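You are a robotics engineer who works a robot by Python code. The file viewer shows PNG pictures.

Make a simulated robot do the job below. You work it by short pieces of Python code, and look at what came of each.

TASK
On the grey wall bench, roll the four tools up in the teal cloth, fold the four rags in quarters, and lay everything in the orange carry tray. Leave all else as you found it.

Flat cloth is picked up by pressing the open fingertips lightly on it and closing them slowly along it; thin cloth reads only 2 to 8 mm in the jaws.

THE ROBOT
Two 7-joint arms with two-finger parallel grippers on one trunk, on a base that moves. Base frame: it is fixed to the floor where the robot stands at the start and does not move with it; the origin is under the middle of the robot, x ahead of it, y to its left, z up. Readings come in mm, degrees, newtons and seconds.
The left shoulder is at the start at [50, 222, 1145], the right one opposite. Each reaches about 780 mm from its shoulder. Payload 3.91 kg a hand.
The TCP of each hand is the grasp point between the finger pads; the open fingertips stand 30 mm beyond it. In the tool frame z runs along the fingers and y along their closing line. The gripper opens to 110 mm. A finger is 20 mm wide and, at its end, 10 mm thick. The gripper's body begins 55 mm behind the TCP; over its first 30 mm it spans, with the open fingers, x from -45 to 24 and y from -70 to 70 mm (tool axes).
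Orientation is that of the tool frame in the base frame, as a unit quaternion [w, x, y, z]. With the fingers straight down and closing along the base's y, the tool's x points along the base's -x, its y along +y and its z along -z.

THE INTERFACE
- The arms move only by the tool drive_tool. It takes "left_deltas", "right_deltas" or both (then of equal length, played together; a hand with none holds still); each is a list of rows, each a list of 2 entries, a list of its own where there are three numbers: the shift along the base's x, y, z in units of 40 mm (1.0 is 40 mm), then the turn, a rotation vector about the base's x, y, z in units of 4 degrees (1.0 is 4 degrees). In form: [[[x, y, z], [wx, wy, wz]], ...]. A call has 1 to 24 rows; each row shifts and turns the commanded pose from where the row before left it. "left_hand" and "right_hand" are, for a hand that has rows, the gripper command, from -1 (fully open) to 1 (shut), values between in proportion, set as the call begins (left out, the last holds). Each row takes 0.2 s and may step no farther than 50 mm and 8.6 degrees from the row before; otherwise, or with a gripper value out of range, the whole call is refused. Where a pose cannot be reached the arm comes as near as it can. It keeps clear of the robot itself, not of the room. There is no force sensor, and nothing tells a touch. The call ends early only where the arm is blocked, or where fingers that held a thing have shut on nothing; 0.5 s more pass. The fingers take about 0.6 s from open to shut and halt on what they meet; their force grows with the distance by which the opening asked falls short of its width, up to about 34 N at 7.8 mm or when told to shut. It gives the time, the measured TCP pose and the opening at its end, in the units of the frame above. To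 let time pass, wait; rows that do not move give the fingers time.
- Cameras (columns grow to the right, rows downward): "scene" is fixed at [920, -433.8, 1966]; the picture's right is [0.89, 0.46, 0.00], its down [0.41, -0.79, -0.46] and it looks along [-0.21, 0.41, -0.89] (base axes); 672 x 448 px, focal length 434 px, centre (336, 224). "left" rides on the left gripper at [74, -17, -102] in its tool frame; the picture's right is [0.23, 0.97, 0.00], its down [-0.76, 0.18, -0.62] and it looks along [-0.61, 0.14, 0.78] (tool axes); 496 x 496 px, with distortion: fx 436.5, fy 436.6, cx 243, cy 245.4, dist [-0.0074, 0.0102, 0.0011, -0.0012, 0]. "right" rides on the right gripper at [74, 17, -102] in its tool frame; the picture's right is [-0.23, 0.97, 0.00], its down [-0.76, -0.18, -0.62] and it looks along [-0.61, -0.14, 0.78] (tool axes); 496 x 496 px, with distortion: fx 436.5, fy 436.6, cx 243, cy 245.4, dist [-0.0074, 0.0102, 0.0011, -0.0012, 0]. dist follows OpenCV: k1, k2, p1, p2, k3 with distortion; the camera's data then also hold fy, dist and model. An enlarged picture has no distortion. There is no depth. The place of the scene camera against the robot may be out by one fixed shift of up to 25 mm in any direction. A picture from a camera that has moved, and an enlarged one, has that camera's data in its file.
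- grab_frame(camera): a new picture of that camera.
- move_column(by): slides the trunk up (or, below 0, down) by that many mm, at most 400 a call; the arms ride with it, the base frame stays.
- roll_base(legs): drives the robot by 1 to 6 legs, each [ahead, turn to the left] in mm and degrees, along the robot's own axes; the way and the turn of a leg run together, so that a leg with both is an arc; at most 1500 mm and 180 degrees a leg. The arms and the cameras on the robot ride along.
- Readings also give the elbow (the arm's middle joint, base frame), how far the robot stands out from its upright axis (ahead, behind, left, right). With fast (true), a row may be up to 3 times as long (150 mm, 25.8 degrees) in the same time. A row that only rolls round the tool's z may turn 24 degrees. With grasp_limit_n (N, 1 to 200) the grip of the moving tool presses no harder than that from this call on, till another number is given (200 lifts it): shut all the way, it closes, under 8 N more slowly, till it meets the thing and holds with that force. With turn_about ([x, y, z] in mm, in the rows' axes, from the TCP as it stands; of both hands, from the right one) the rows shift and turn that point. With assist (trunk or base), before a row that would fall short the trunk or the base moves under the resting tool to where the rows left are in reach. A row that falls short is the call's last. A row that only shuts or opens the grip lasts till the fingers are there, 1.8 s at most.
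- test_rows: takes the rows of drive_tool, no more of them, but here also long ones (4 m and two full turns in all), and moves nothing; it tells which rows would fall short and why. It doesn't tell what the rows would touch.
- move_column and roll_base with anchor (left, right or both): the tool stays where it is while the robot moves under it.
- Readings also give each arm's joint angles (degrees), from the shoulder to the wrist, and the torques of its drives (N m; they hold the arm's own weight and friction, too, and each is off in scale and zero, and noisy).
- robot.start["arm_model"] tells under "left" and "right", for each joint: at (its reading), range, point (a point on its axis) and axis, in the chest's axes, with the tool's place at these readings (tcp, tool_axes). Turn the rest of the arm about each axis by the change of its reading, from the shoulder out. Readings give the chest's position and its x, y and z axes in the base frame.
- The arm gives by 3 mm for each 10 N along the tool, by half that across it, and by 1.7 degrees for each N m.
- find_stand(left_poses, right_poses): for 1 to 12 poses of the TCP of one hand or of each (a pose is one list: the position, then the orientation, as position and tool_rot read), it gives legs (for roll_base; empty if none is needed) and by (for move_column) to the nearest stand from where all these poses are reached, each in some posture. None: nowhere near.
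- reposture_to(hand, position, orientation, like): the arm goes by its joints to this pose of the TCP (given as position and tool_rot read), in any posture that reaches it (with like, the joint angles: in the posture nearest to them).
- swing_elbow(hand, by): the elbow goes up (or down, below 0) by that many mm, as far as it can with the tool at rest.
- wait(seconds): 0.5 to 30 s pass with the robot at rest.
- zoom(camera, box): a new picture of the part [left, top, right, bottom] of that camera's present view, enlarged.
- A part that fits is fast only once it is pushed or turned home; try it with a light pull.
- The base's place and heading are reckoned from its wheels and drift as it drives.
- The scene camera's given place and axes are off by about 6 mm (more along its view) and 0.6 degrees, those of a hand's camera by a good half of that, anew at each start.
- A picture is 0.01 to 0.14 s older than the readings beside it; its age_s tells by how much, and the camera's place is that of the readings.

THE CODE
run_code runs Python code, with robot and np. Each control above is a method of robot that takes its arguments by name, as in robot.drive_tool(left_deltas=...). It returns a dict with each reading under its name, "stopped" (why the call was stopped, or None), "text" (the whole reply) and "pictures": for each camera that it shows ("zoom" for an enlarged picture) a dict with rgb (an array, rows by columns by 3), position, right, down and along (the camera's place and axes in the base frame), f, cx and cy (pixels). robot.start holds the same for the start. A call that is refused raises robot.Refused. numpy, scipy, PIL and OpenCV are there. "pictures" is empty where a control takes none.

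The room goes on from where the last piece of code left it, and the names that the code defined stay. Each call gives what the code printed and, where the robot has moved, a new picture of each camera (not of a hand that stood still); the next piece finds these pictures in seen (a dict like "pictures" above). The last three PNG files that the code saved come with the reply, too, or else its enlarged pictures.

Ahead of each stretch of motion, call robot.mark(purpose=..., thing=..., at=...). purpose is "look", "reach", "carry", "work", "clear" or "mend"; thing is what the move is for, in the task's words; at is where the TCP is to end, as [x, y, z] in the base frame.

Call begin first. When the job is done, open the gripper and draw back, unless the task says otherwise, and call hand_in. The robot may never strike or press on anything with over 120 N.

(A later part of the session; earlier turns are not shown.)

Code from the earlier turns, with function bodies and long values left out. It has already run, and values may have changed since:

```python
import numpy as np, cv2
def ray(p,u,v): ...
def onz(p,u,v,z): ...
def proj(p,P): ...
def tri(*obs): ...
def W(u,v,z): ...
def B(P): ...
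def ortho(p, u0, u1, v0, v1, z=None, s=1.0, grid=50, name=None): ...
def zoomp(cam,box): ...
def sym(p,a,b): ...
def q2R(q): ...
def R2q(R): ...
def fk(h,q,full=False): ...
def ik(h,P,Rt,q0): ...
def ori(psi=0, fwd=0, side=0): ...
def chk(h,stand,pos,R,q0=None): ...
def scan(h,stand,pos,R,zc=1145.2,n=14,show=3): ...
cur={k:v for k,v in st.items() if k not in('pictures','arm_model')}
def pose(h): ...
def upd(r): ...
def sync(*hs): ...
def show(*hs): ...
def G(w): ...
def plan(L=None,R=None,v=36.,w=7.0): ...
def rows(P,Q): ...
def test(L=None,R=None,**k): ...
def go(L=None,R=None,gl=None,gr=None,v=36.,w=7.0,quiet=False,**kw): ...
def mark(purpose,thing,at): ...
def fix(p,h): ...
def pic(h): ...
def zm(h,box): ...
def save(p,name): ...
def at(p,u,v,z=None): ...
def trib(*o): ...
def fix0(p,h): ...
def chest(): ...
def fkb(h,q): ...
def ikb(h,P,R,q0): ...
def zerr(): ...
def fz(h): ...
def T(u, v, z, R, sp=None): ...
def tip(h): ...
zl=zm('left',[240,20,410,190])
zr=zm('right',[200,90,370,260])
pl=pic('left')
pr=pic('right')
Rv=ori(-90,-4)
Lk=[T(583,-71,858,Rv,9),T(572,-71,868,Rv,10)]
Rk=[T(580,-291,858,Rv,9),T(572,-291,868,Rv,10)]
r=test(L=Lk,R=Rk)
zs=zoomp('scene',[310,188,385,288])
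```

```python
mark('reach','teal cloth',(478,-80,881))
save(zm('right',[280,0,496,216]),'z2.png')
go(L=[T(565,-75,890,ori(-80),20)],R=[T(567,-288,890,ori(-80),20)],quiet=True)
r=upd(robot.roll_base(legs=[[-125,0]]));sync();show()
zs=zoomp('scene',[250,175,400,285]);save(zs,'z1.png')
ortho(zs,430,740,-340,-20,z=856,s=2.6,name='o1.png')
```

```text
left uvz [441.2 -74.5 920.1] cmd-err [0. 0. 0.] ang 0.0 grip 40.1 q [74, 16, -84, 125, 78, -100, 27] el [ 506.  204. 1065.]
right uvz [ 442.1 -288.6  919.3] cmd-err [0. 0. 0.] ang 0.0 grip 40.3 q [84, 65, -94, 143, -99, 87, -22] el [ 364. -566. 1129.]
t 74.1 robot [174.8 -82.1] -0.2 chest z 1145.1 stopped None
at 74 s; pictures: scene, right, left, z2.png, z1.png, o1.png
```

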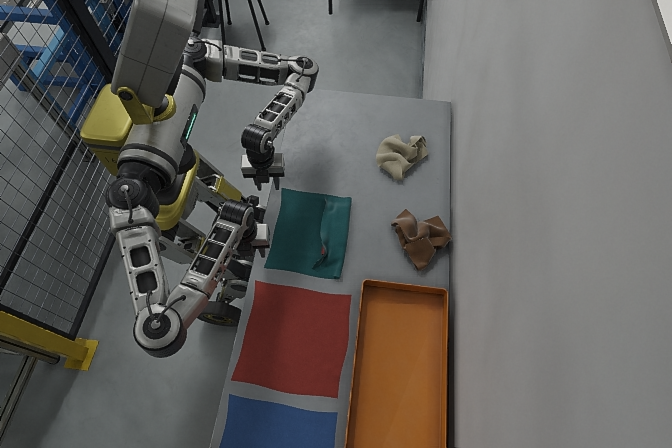

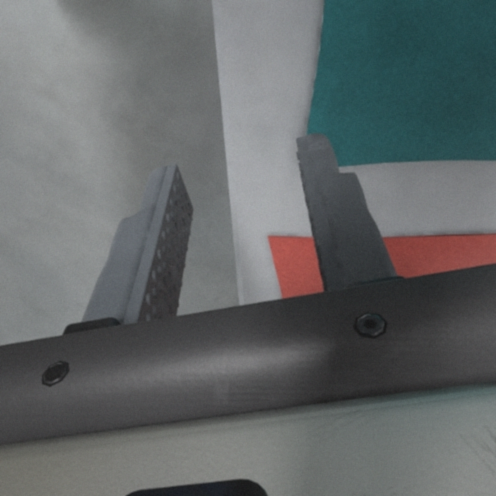

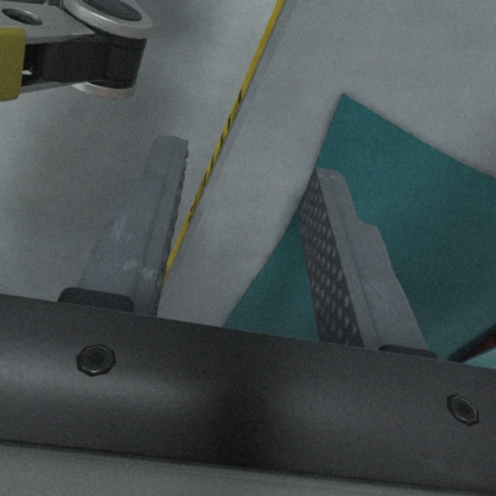

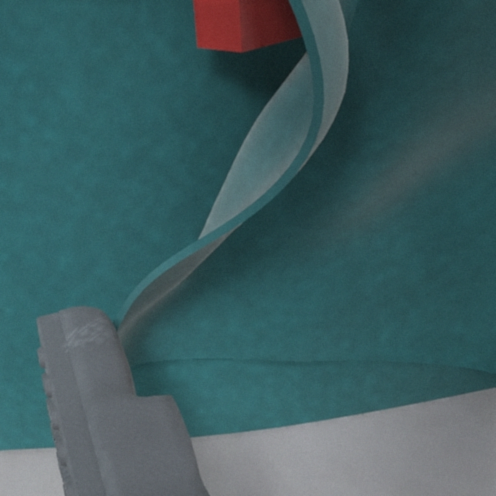

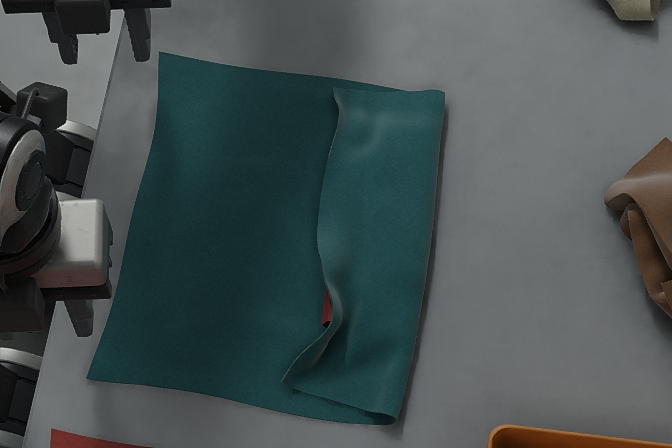

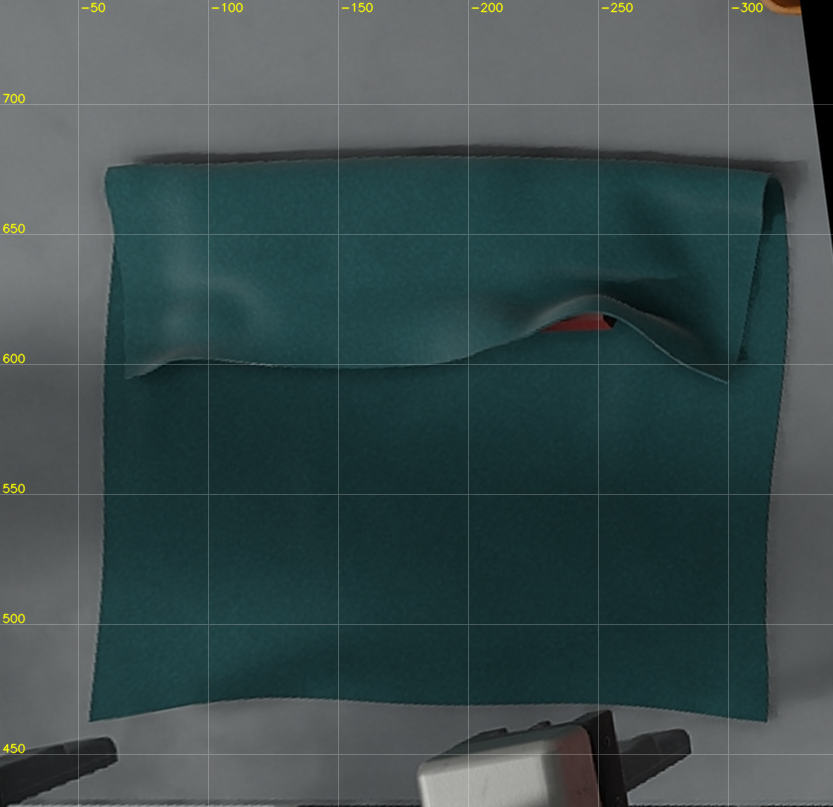

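```python
mark('reach','teal cloth',(490,-85,881))
go(L=[T(489,-85,872,ori(-90),20)],R=[T(489,-283,872,ori(-90),20)],gl=29,gr=29)
pl=pic('left');pr=pic('right')
save(np.hstack([ortho(pl,440,540,-170,-30,z=851.5,s=4,grid=10),ortho(pr,440,540,-350,-210,z=851.5,s=4,grid=10)]),'o1.png')
```

```text
left uvz [489.4 -84.8 902.6] cmd-err [0.4 0.2 0.6] ang 0.1 grip 29.0 q [74, 16, -86, 114, 76, -96, 7] el [ 506.  202. 1066.]
right uvz [ 488.8 -282.9  901.5] cmd-err [-0.2  0.1 -0.5] ang 0.1 grip 29.3 q [82, 60, -93, 132, -100, 85, -17] el [ 387. -552. 1120.]
t 75.9 robot [174.2 -81.9] -0.4 chest z 1145.1 stopped None
at 76 s; pictures: scene, right, left, o1.png
```

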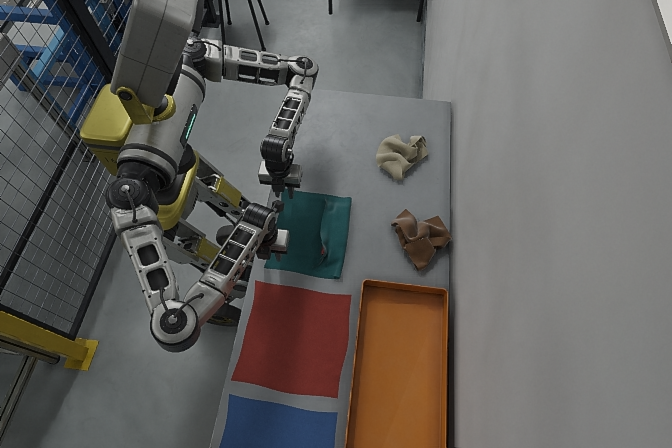

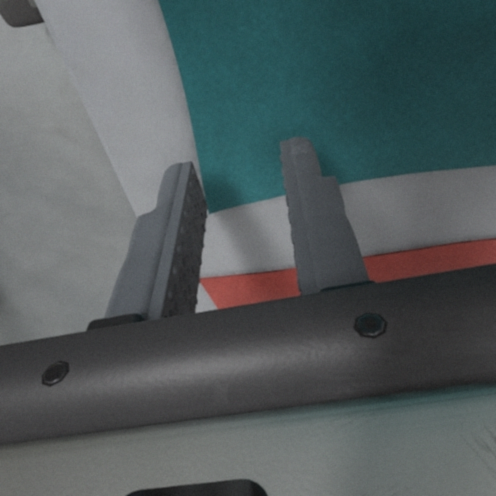

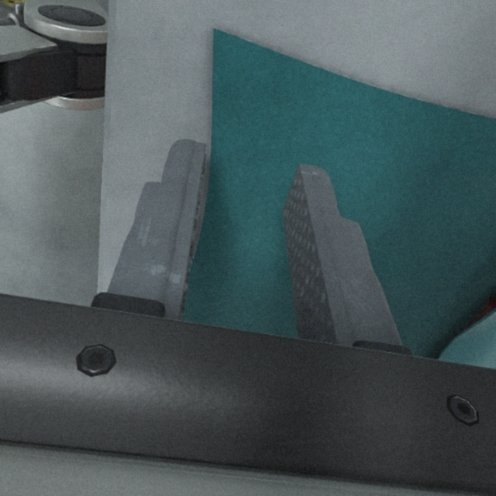

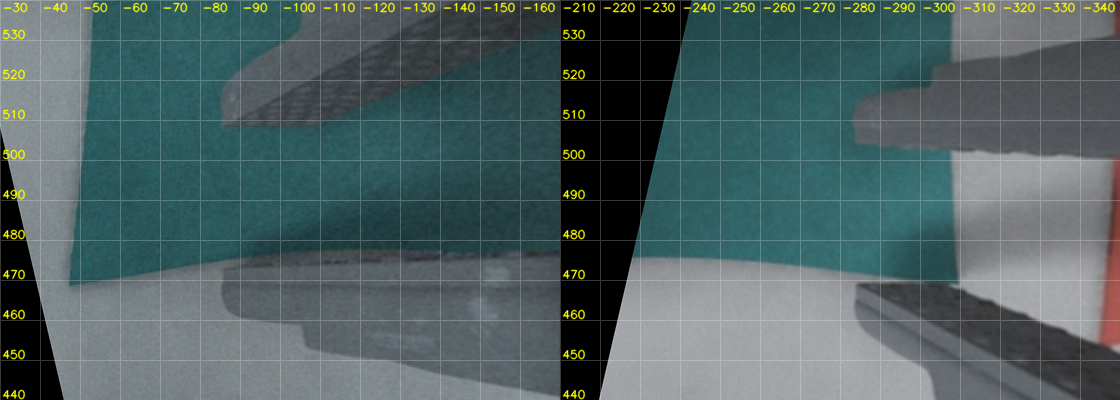

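```python
go(L=[T(492,-85,856,ori(-90),10),T(492,-85,849.3,ori(-90),4)],R=[T(489.8,-283,856,ori(-90),10),T(489.8,-283,850,ori(-90),4)]);print(zerr())
mark('work','teal cloth',(505,-85,880))
go(L=[T(504,-85,849.3,ori(-90),1.8)],R=[T(502,-283,850,ori(-90),1.8)],gl=0,gr=0,grasp_limit_n=7)
save(np.hstack([zm('left',[150,0,370,220])['rgb'],zm('right',[120,30,340,250])['rgb']]),'z2.png')
```

```text
left uvz [491.9 -85.3 881.7] cmd-err [-0.1 -0.3  2.4] ang 0.2 grip 29.0 q [72, 16, -88, 113, 73, -94, 6] el [ 503.  202. 1056.]
right uvz [ 489.5 -282.8  881.2] cmd-err [-0.3  0.2  1.2] ang 0.1 grip 29.3 q [79, 59, -95, 131, -104, 83, -17] el [ 387. -550. 1111.]
t 77.0 robot [174.2 -81.9] -0.4 chest z 1145.4 stopped None
{'left': np.float64(2.4), 'right': np.float64(1.2)}
left uvz [504.4 -85.1 881.6] cmd-err [ 0.4 -0.1  2.3] ang 0.5 grip 2.4 q [72, 16, -87, 110, 74, -94, 3] el [ 503.  204. 1058.]
right uvz [ 501.6 -282.3  881.2] cmd-err [-0.4  0.7  1.2] ang 0.2 grip 2.4 q [79, 58, -94, 128, -103, 83, -19] el [ 392. -546. 1110.]
t 78.8 robot [174.2 -81.9] -0.4 chest z 1145.1 stopped None
at 79 s; pictures: scene, right, left, z2.png
```

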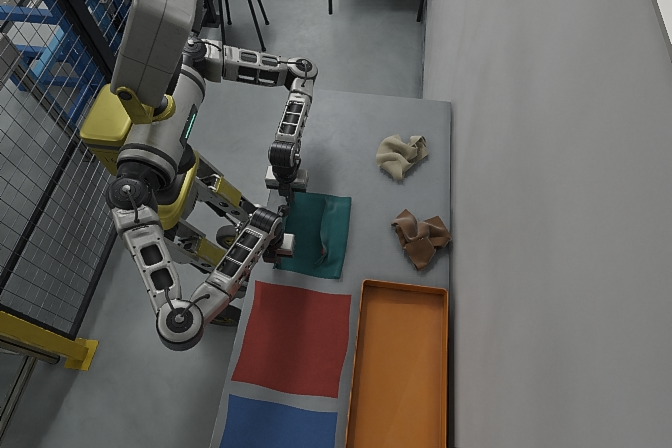

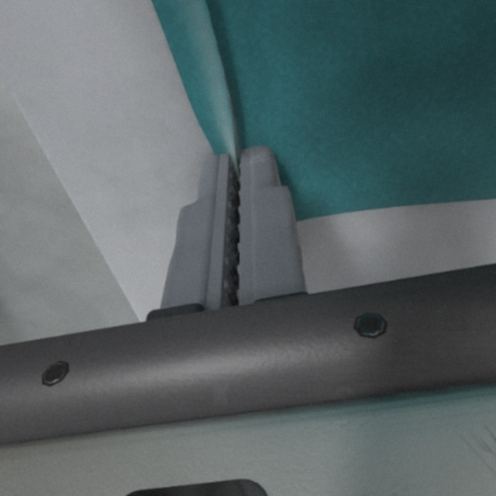

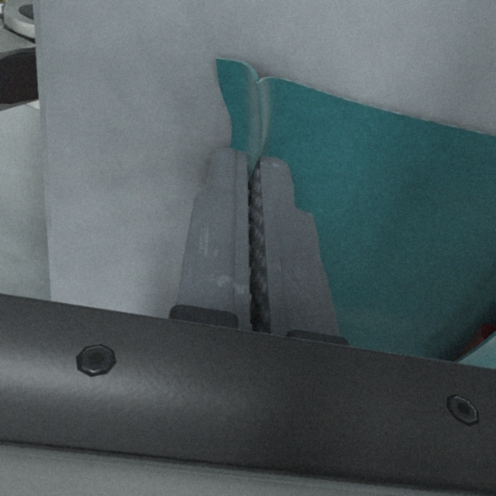

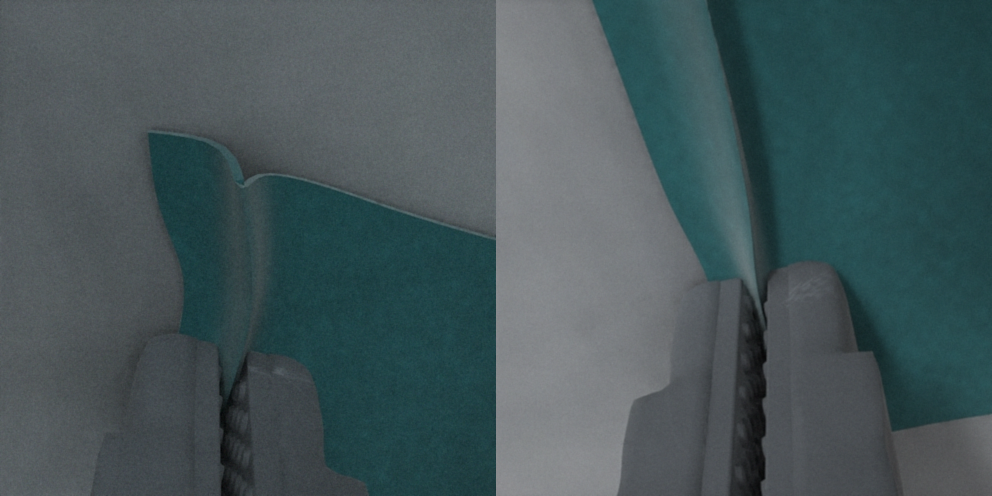

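```python
path=[(517,885,22),(555,930,22),(615,950,22),(668,932,22),(700,895,16),(713,862,10)]
Rv=ori(-90)
Lk=[T(u+1,-86,z,Rv,s) for u,z,s in path]
Rk=[T(u-1,-282,z,Rv,s) for u,z,s in path]
mark('work','teal cloth',Lk[-1][0])
r=test(L=Lk,R=Rk)
if 'every row' in r['text']: go(L=Lk,R=Rk,gl=0,gr=0,grasp_limit_n=15)
zs=zoomp('scene',[290,180,400,285]);save(zs,'z1.png')
```

```text
17 rows: every row is in reach
left uvz [714.4 -86.2 892.2] cmd-err [ 0.4 -0.2  0.2] ang 0.2 grip 2.4 q [79, 1, -83, 52, 77, -89, -39] el [ 517.  123. 1092.]
right uvz [ 711.3 -282.   891.9] cmd-err [-0.7  0.  -0.1] ang 0.1 grip 2.4 q [83, 33, -90, 74, -95, 84, -50] el [ 479. -452. 1113.]
t 82.8 robot [174.2 -81.9] -0.4 chest z 1145.9 stopped None
at 83 s; pictures: scene, right, left, z1.png
```

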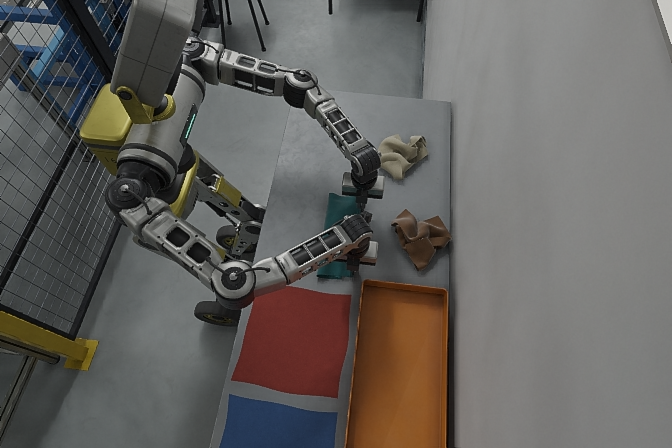

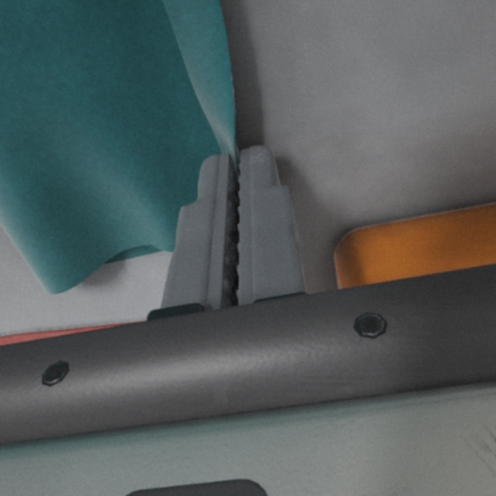

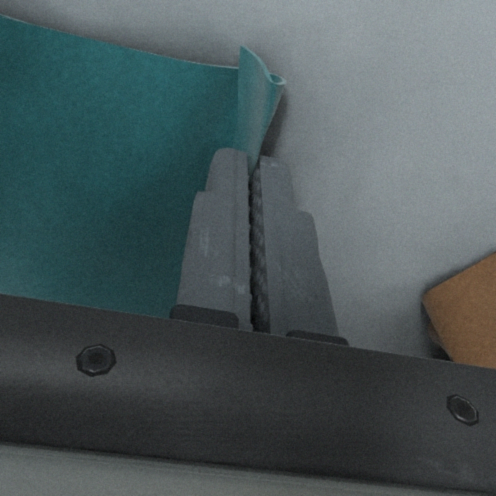

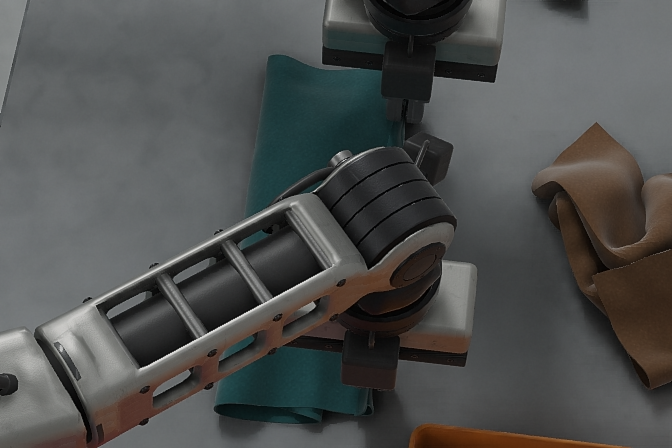

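```python
ortho(zs,560,780,-340,-20,z=860,s=2.6,name='o1.png')
save(zoomp('scene',[312,258,372,290]),'z1.png')
save(np.hstack([zm('left',[120,0,340,220])['rgb'],zm('right',[0,90,240,330])['rgb']]),'z2.png')
```

```text
at 83 s; pictures: o1.png, z1.png, z2.png
```

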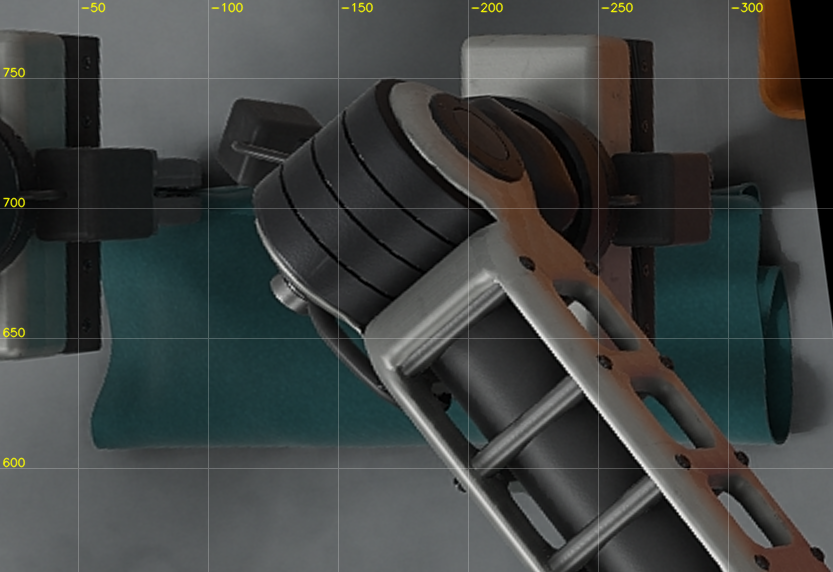

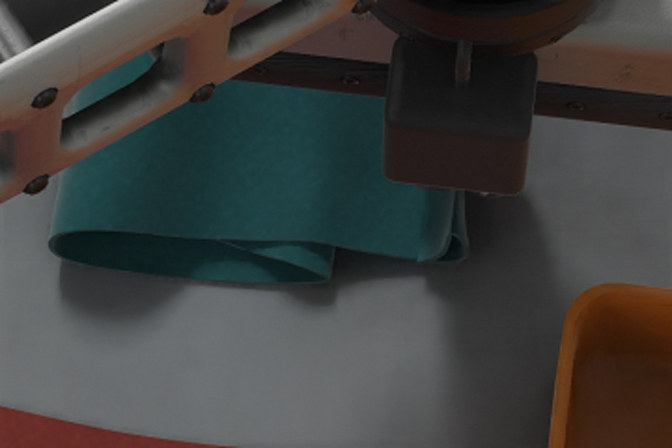

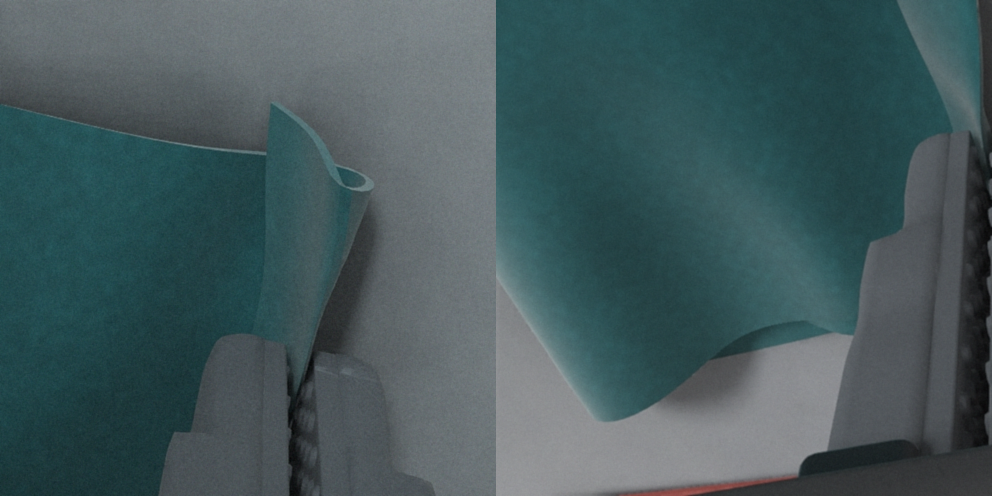

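```python
mark('clear','teal cloth',(750,-86,900))
go(L=[T(714,-86,856,Rv,6)],R=[T(712,-282,857,Rv,6)],gl=32,gr=32,grasp_limit_n=200,quiet=True)
a1=zm('left',[120,0,370,250]);a2=zm('right',[100,30,350,280])
Lk=[T(716,-86,852.6,Rv,5),T(750,-86,852.6,Rv,9),T(756,-88,866,Rv,10)]
Rk=[T(714,-282,853.4,Rv,5),T(748,-282,853.4,Rv,9),T(754,-282,866,Rv,10)]
r=test(L=Lk,R=Rk)
save(np.hstack([a1['rgb'],a2['rgb']]),'z2.png')
```

```text
7 rows: every row is in reach
at 84 s; pictures: scene, right, left, z2.png
```

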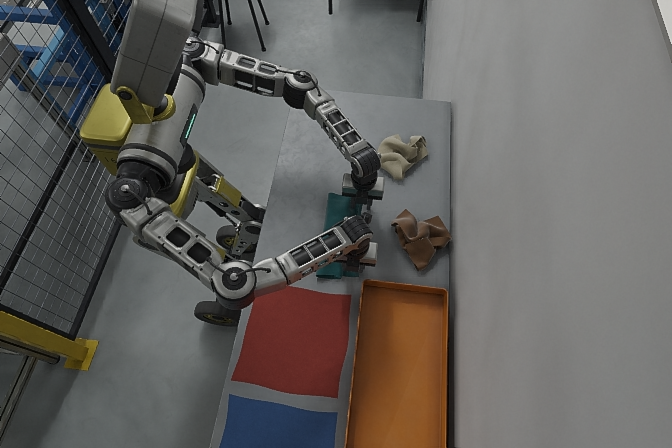

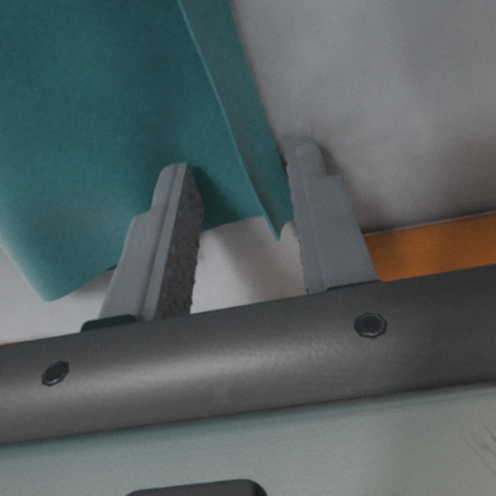

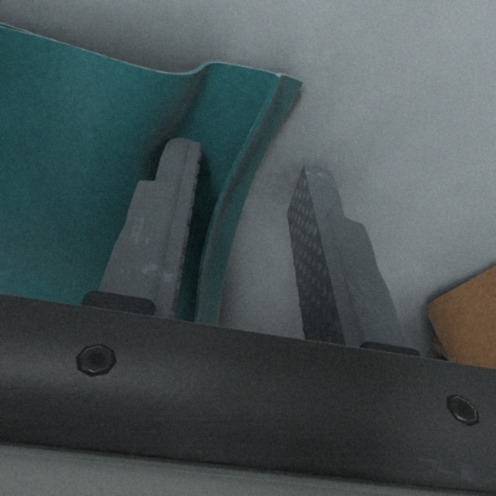

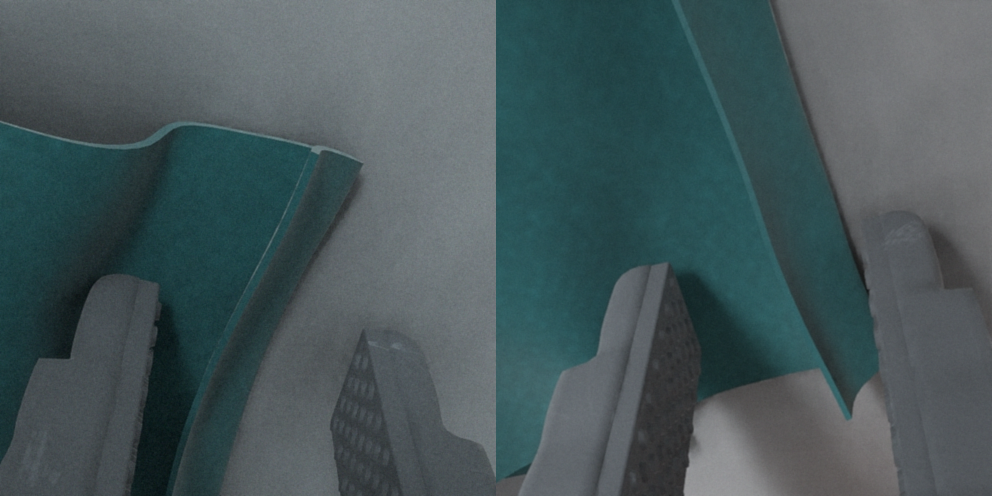

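```python
go(L=Lk,R=Rk)
zs=zoomp('scene',[290,180,400,285]);save(zs,'z1.png')
```

```text
left uvz [755.8 -88.2 896.2] cmd-err [-0.2 -0.2  0.2] ang 0.3 grip 32.4 q [82, -12, -81, 22, 77, -87, -56] el [ 509.   59. 1108.]
right uvz [ 753.  -281.9  896.1] cmd-err [-1.   0.1  0.1] ang 0.3 grip 32.4 q [83, 25, -90, 57, -94, 85, -59] el [ 497. -414. 1114.]
t 85.8 robot [174.2 -81.9] -0.4 chest z 1145.9 stopped None
at 86 s; pictures: scene, right, left, z1.png
```

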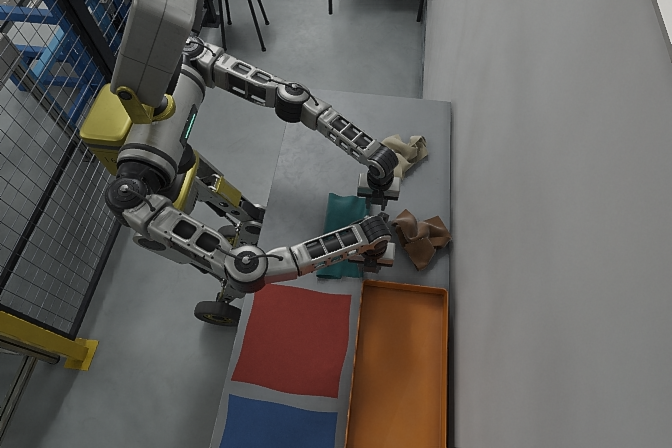

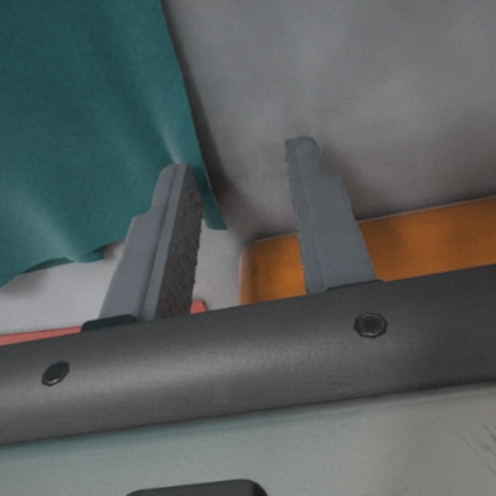

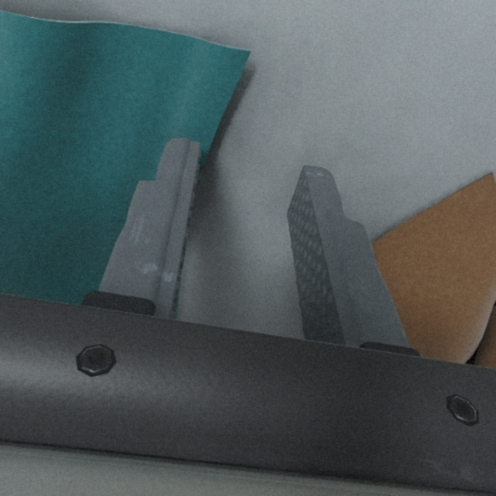

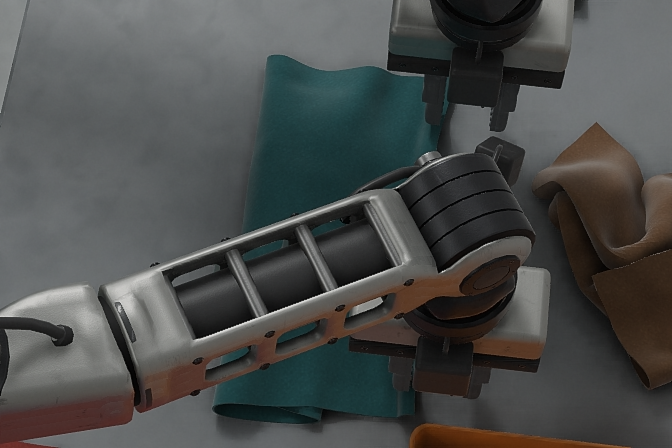

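```python
mark('reach','teal roll',(649,-183,884))
Lk=[T(745,-75,900,Rv,22),T(690,45,925,Rv)]
Rk=[T(745,-275,900,Rv,22),T(649,-183,895,Rv)]
r=test(L=Lk,R=Rk)
if 'every row' in r['text']: go(L=Lk,R=Rk,gr=96)
pl=pic('left');pr=pic('right')
save(np.hstack([ortho(pl,580,780,-200,0,z=860,s=2.5),ortho(pr,580,780,-340,-100,z=860,s=2.5)]),'o1.png')
```

```text
6 rows: every row is in reach
left uvz [690.1  45.3 955.5] cmd-err [0.1 0.3 0.5] ang 0.2 grip 32.4 q [82, 27, -78, 80, 82, -97, -38] el [ 498.  257. 1113.]
right uvz [ 649.2 -183.   925. ] cmd-err [0.2 0.  0. ] ang 0.1 grip 96.2 q [86, 28, -90, 90, -93, 88, -28] el [ 494. -427. 1127.]
t 88.2 robot [174.2 -81.9] -0.4 chest z 1144.9 stopped None
at 88 s; pictures: scene, right, left, o1.png
```

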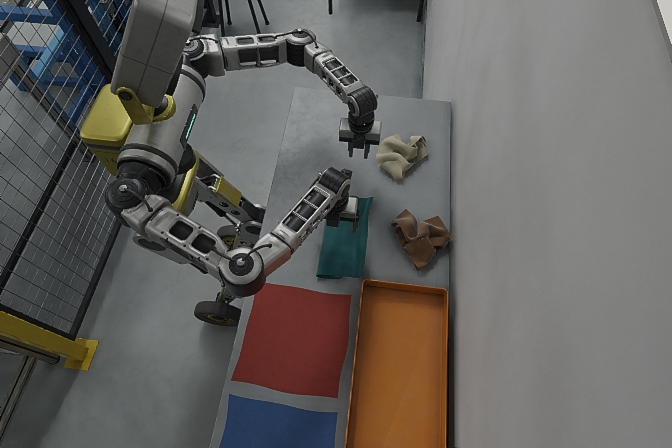

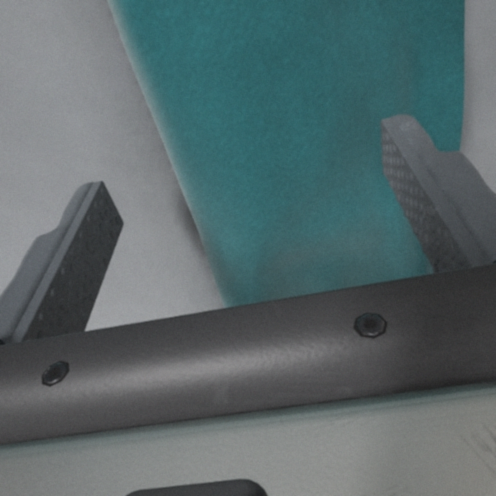

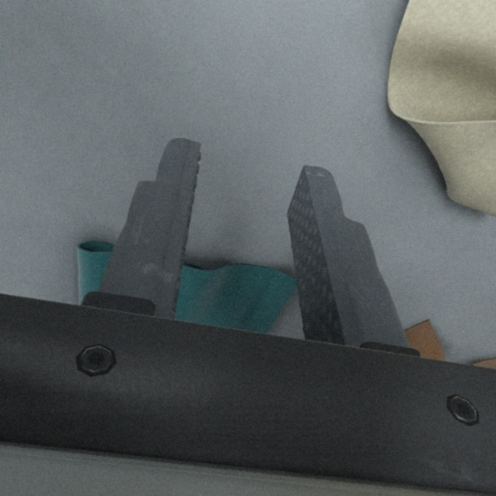

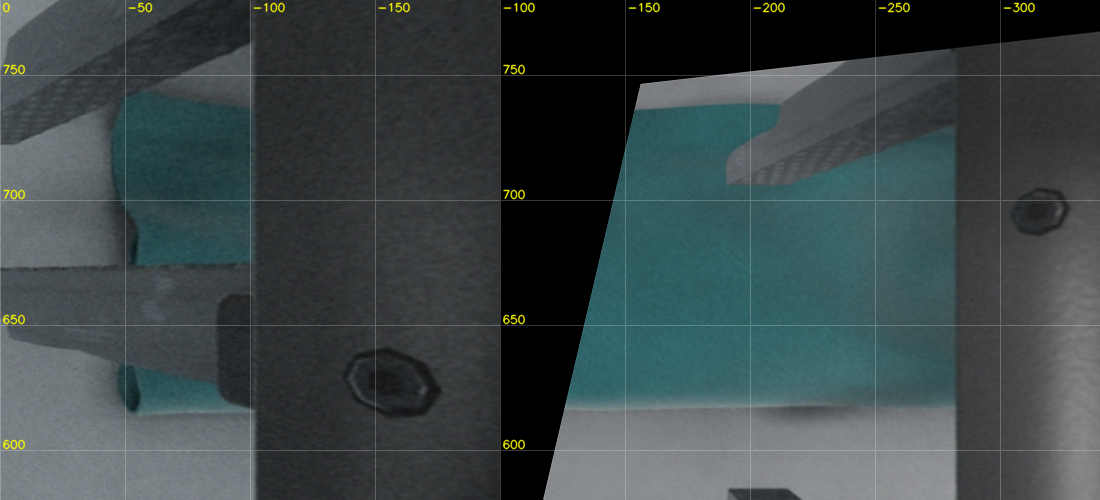

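```python
go(R=[T(652,-183,868,Rv,14),T(652,-183,853.5,Rv,7)],quiet=True)
go(R=[(None,None)],gr=0,grasp_limit_n=7)
zs=zoomp('scene',[300,190,400,285]);save(zs,'z1.png')
```

```text
right uvz [ 652.  -182.6  884.2] cmd-err [-0.   0.4  0.7] ang 0.3 grip 32.9 q [82, 27, -92, 87, -96, 84, -30] el [ 494. -421. 1107.]
t 94.6 robot [174.2 -81.9] -0.4 chest z 1144.9 stopped None
at 95 s; pictures: scene, right, z1.png
```

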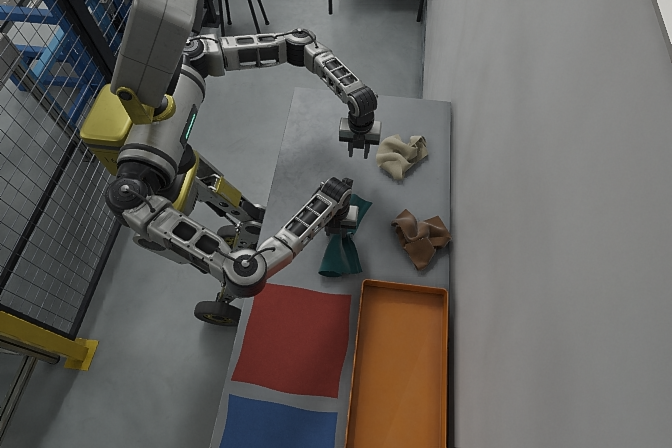

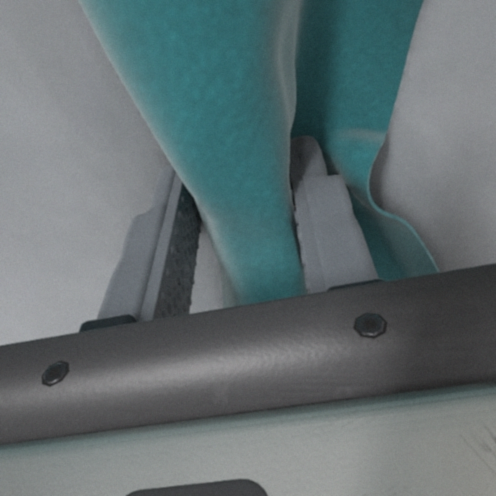

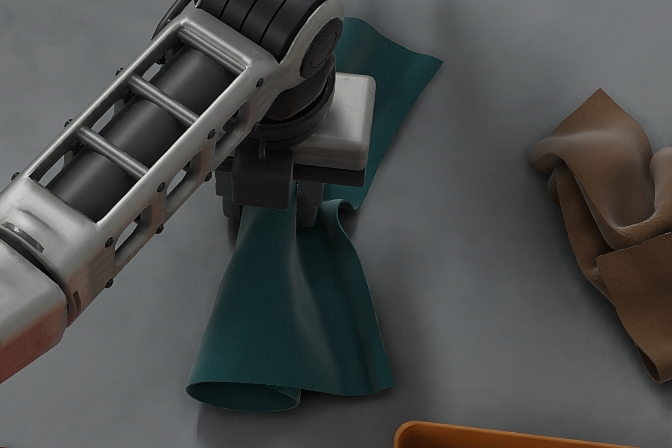

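```python
save(zoomp('scene',[312,245,372,285]),'z1.png')
pl=pic('left');pr=pic('right')
save(np.hstack([zm('left',[60,150,360,450])['rgb'],pr['rgb']]),'z2.png')
ortho(zs,560,780,-340,-20,z=855,s=2.6,name='o1.png')
```

```text
at 95 s; pictures: z1.png, z2.png, o1.png
```

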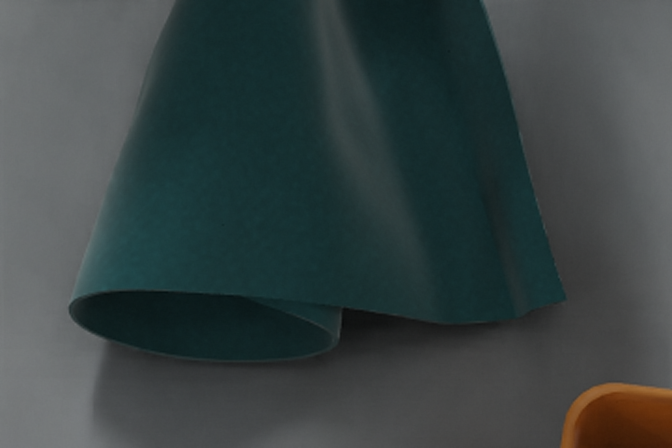

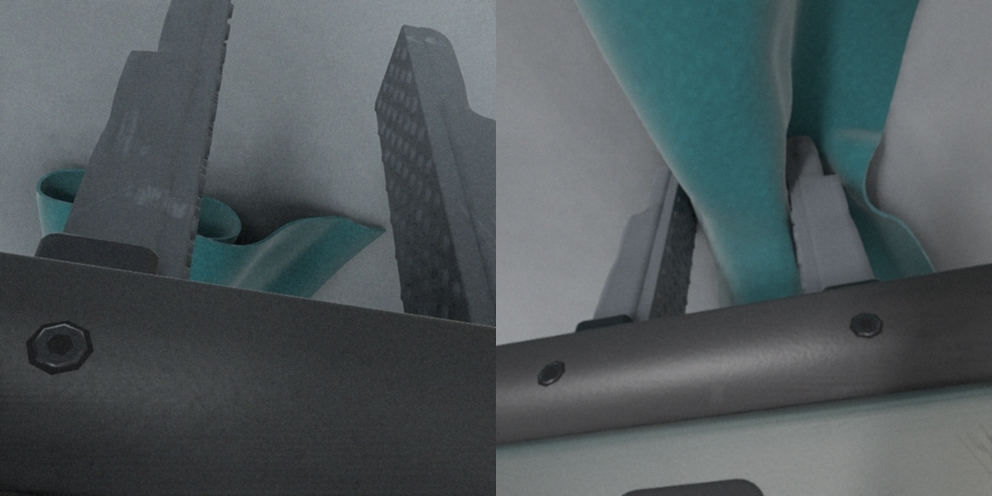

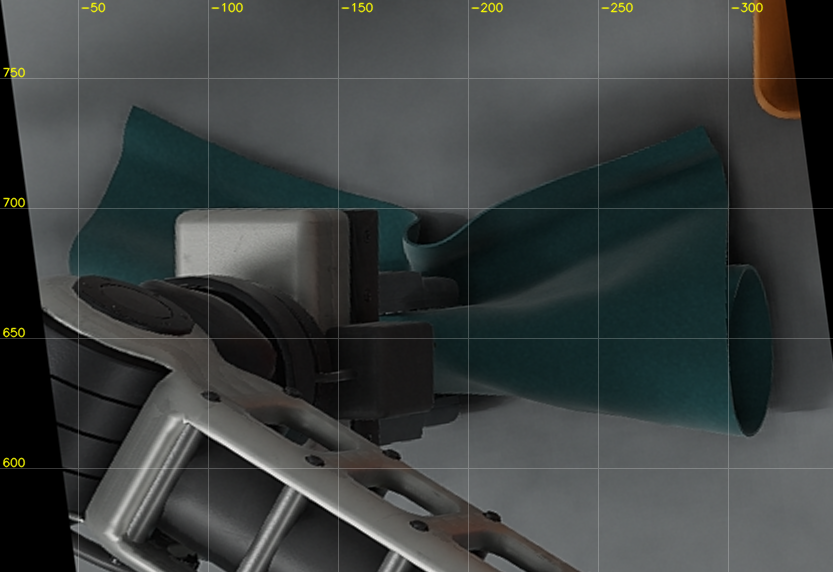

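```python
mark('work','teal roll',(760,-183,886))
Rk=[T(655,-183,880,ori(-90,-8),9),T(660,-183,900,ori(-90,-20),9)]
r=test(R=Rk)
if 'every row' in r['text']: go(R=Rk,w=4)
save(zoomp('scene',[300,205,400,285]),'z1.png')
pl=pic('left');save(pl,'z2.png')
```

```text
6 rows: every row is in reach
STOPPED time: 96.8
left_position: [633.1, 278.4, 955.6]
left_tool_rot: [-0.002, 0.574, 0.819, 0.0]
left_grip_width: 32.4
left_joint angles: [82.4, 27.0, -78.0, 79.6, 81.7, -97.4, -38.4]
left_joint torques: [12.9, 0.99, 4.69, -0.02, -0.06, 0.01, -0.06]
left_elbow: [380.0, 412.0, 1113.0]
right_position: [692.7, 57.9, 928.6]
right_tool_rot: [-0.101, 0.565, 0.806, -0.143]
right_grip_width: 23.8
right_joint angles: [85.1, 15.5, -88.6, 59.0, -80.0, 102.1, -45.5]
right_joint torques: [20.09, 0.39, 4.08, 0.84, 0.4, 0.25, 0.01]
right_elbow: [607.0, -168.0, 1120.0]
right joints allow a turn about the tool's z of: [220.0, -120.0]
trunk travel left (down, up): [-387.0, 96.0]
robot x, y, heading: [191.7, -17.4, 19.6]
stands out: [620.0, 290.0, 410.0, 350.0]
chest position: [190.9, -16.8, 1144.9]
chest axes: [[0.9417, 0.3365, 0.0], [-0.3365, 0.9417, 0.0], [0.0, -0.0001, 1.0]]
stopped in row 7 (right hand): the held thing left the tool; the commanded pose is now the measured one
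Traceback (most recent call last):
  File "code54", line 5, in <module>
    if 'every row' in r['text']: go(R=Rk,w=4)
                                 ~~^^^^^^^^^^
  File "code10", line 58, in go
    print('STOPPED',r['text']);sync(*o);raise RuntimeError('stopped')
                                        ^^^^^^^^^^^^^^^^^^^^^^^^^^^^^
RuntimeError: stopped
at 97 s; pictures: scene, right
```

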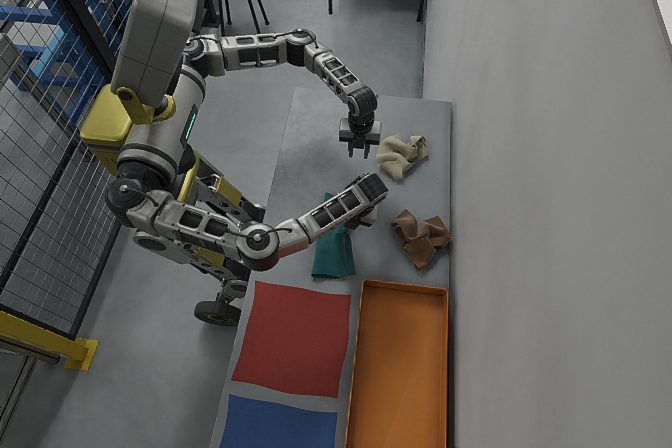

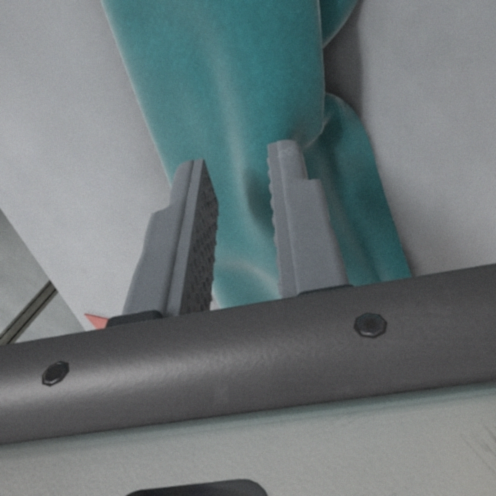

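```python
zs=zoomp('scene',[290,185,390,285]);save(zs,'z1.png')
pl=pic('left');pr=pic('right')
save(np.hstack([pl['rgb'],pr['rgb']]),'z2.png')
ortho(zs,540,780,-340,-20,z=858,s=2.6,name='o1.png');show('right');print(tip('right'))
```

```text
right uvz [ 670.7 -182.5  928.6] cmd-err [0. 0. 0.] ang 0.0 grip 23.8 q [85, 16, -89, 59, -80, 102, -46] el [ 513. -365. 1120.]
t 96.8 robot [174.2 -81.9] -0.4 chest z 1144.9 stopped stopped in row 7 (right hand): the held thing left the tool; the commanded pose is now the measured one
[ 660.4 -182.5  900.4]
at 98 s; pictures: z1.png, z2.png, o1.png
```

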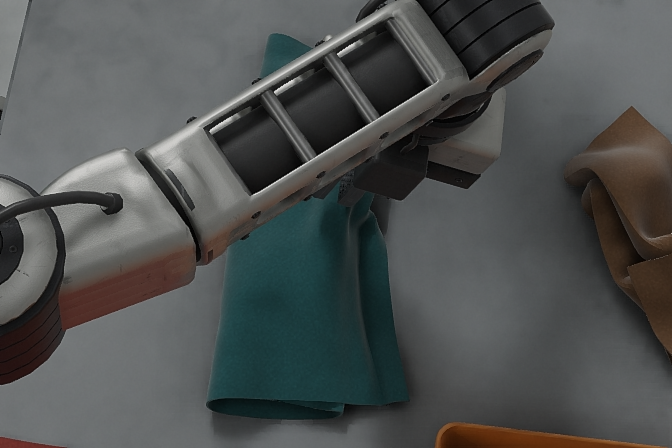

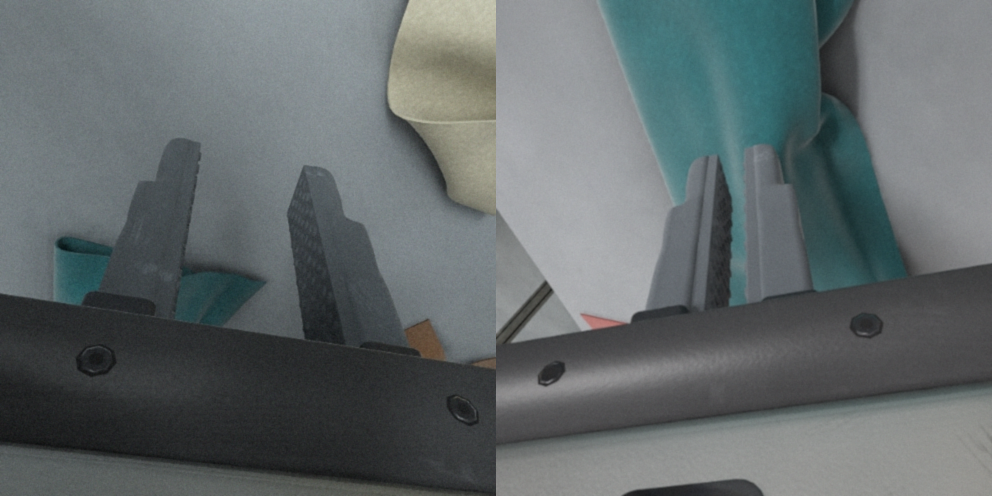

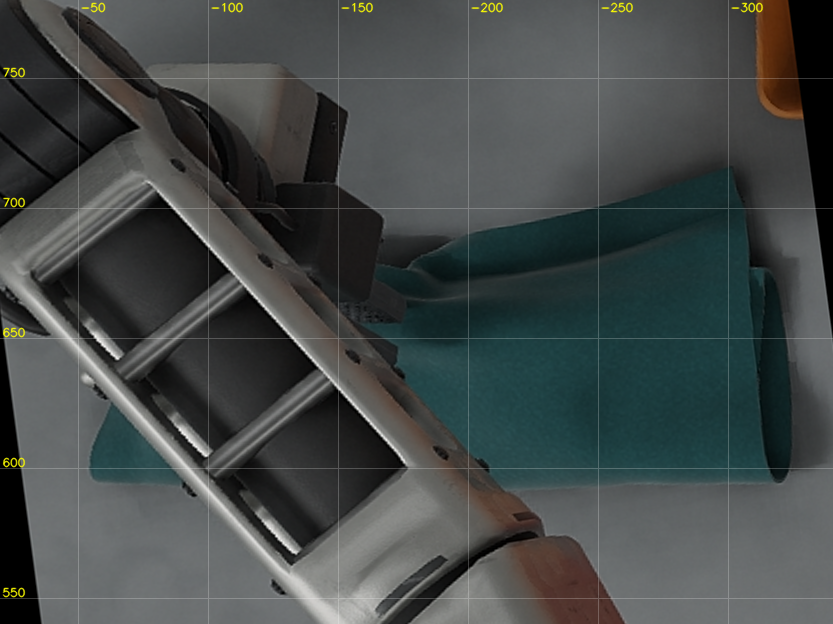

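```python
mark('mend','teal roll',(705,-85,881))
Lk=[T(696,-20,915,Rv,22),T(700,-84,888,Rv,22)]
Rk=[T(680,-235,912,ori(-90,-10),22),T(700,-284,888,Rv,22)]
go(L=Lk,R=Rk,gl=12,gr=12,grasp_limit_n=200)
pl=pic('left');pr=pic('right')
save(np.hstack([ortho(pl,580,780,-220,-20,z=856,s=2.5),ortho(pr,580,780,-380,-180,z=856,s=2.5)]),'o1.png')
zs=zoomp('scene',[290,185,390,285]);save(zs,'z1.png')
```

```text
left uvz [699.5 -83.7 918.6] cmd-err [-0.5  0.3  0.6] ang 0.5 grip 12.5 q [80, 4, -80, 60, 77, -94, -35] el [ 519.  140. 1098.]
right uvz [ 699.9 -284.   918.1] cmd-err [-0.1  0.   0.1] ang 0.0 grip 12.0 q [85, 36, -90, 78, -93, 87, -48] el [ 473. -463. 1124.]
t 99.7 robot [174.2 -81.9] -0.4 chest z 1144.9 stopped None
at 100 s; pictures: scene, right, left, o1.png, z1.png
```

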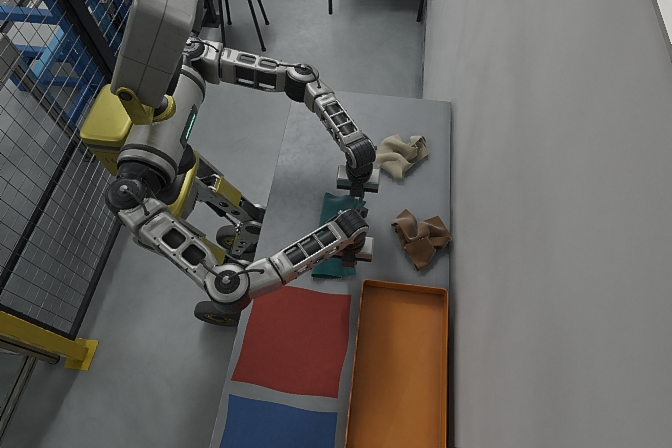

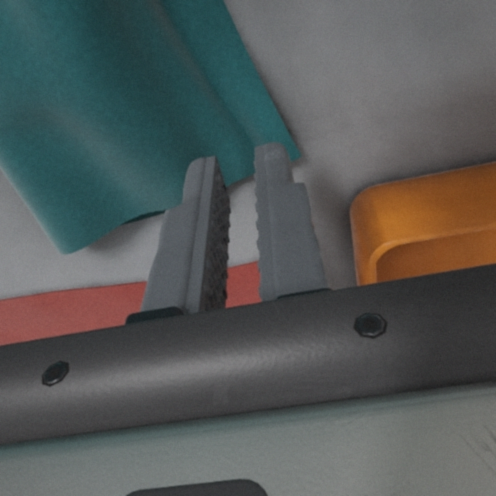

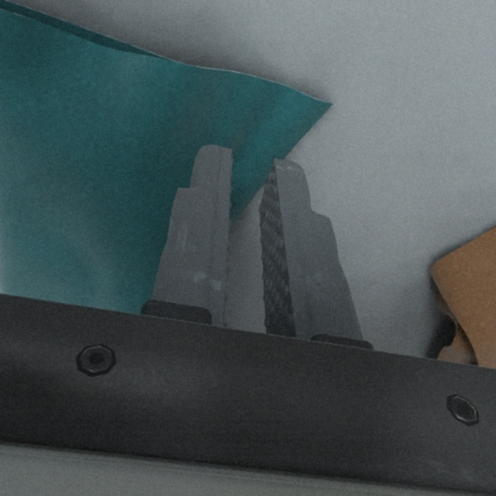

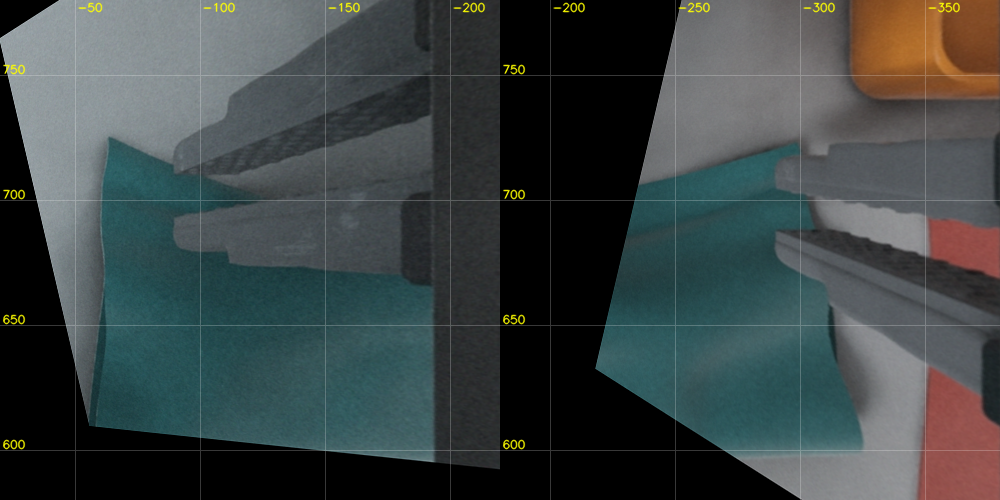

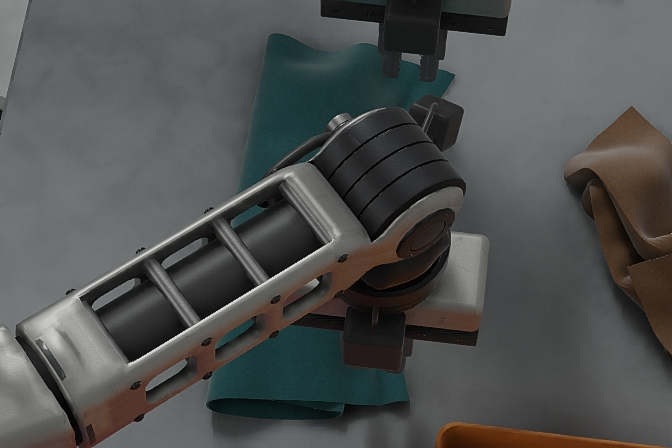

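```python
go(L=[T(710,-80,862,Rv,14),T(710,-80,849.8,Rv,5)],R=[T(710,-281,862,Rv,14),T(710,-281,850.4,Rv,5)],quiet=True);print(zerr())
go(L=[T(750,-73,849.8,Rv,6)],R=[T(750,-288,850.4,Rv,6)])
pl=pic('left');pr=pic('right')
zs=zoomp('scene',[290,185,390,285]);save(zs,'z1.png');ortho(zs,540,780,-340,-20,z=858,s=2.6,name='o1.png')
```

```text
{'left': np.float64(2.1), 'right': np.float64(0.8)}
left uvz [749.  -72.8 881.9] cmd-err [-1.   0.2  2.1] ang 0.3 grip 12.2 q [79, -5, -80, 34, 75, -87, -51] el [ 514.   92. 1092.]
right uvz [ 748.7 -287.7  881.1] cmd-err [-1.3  0.3  0.7] ang 0.3 grip 12.0 q [82, 26, -90, 57, -94, 83, -59] el [ 495. -418. 1106.]
t 103.0 robot [174.2 -81.9] -0.4 chest z 1144.9 stopped None
at 103 s; pictures: scene, right, left, z1.png, o1.png
```

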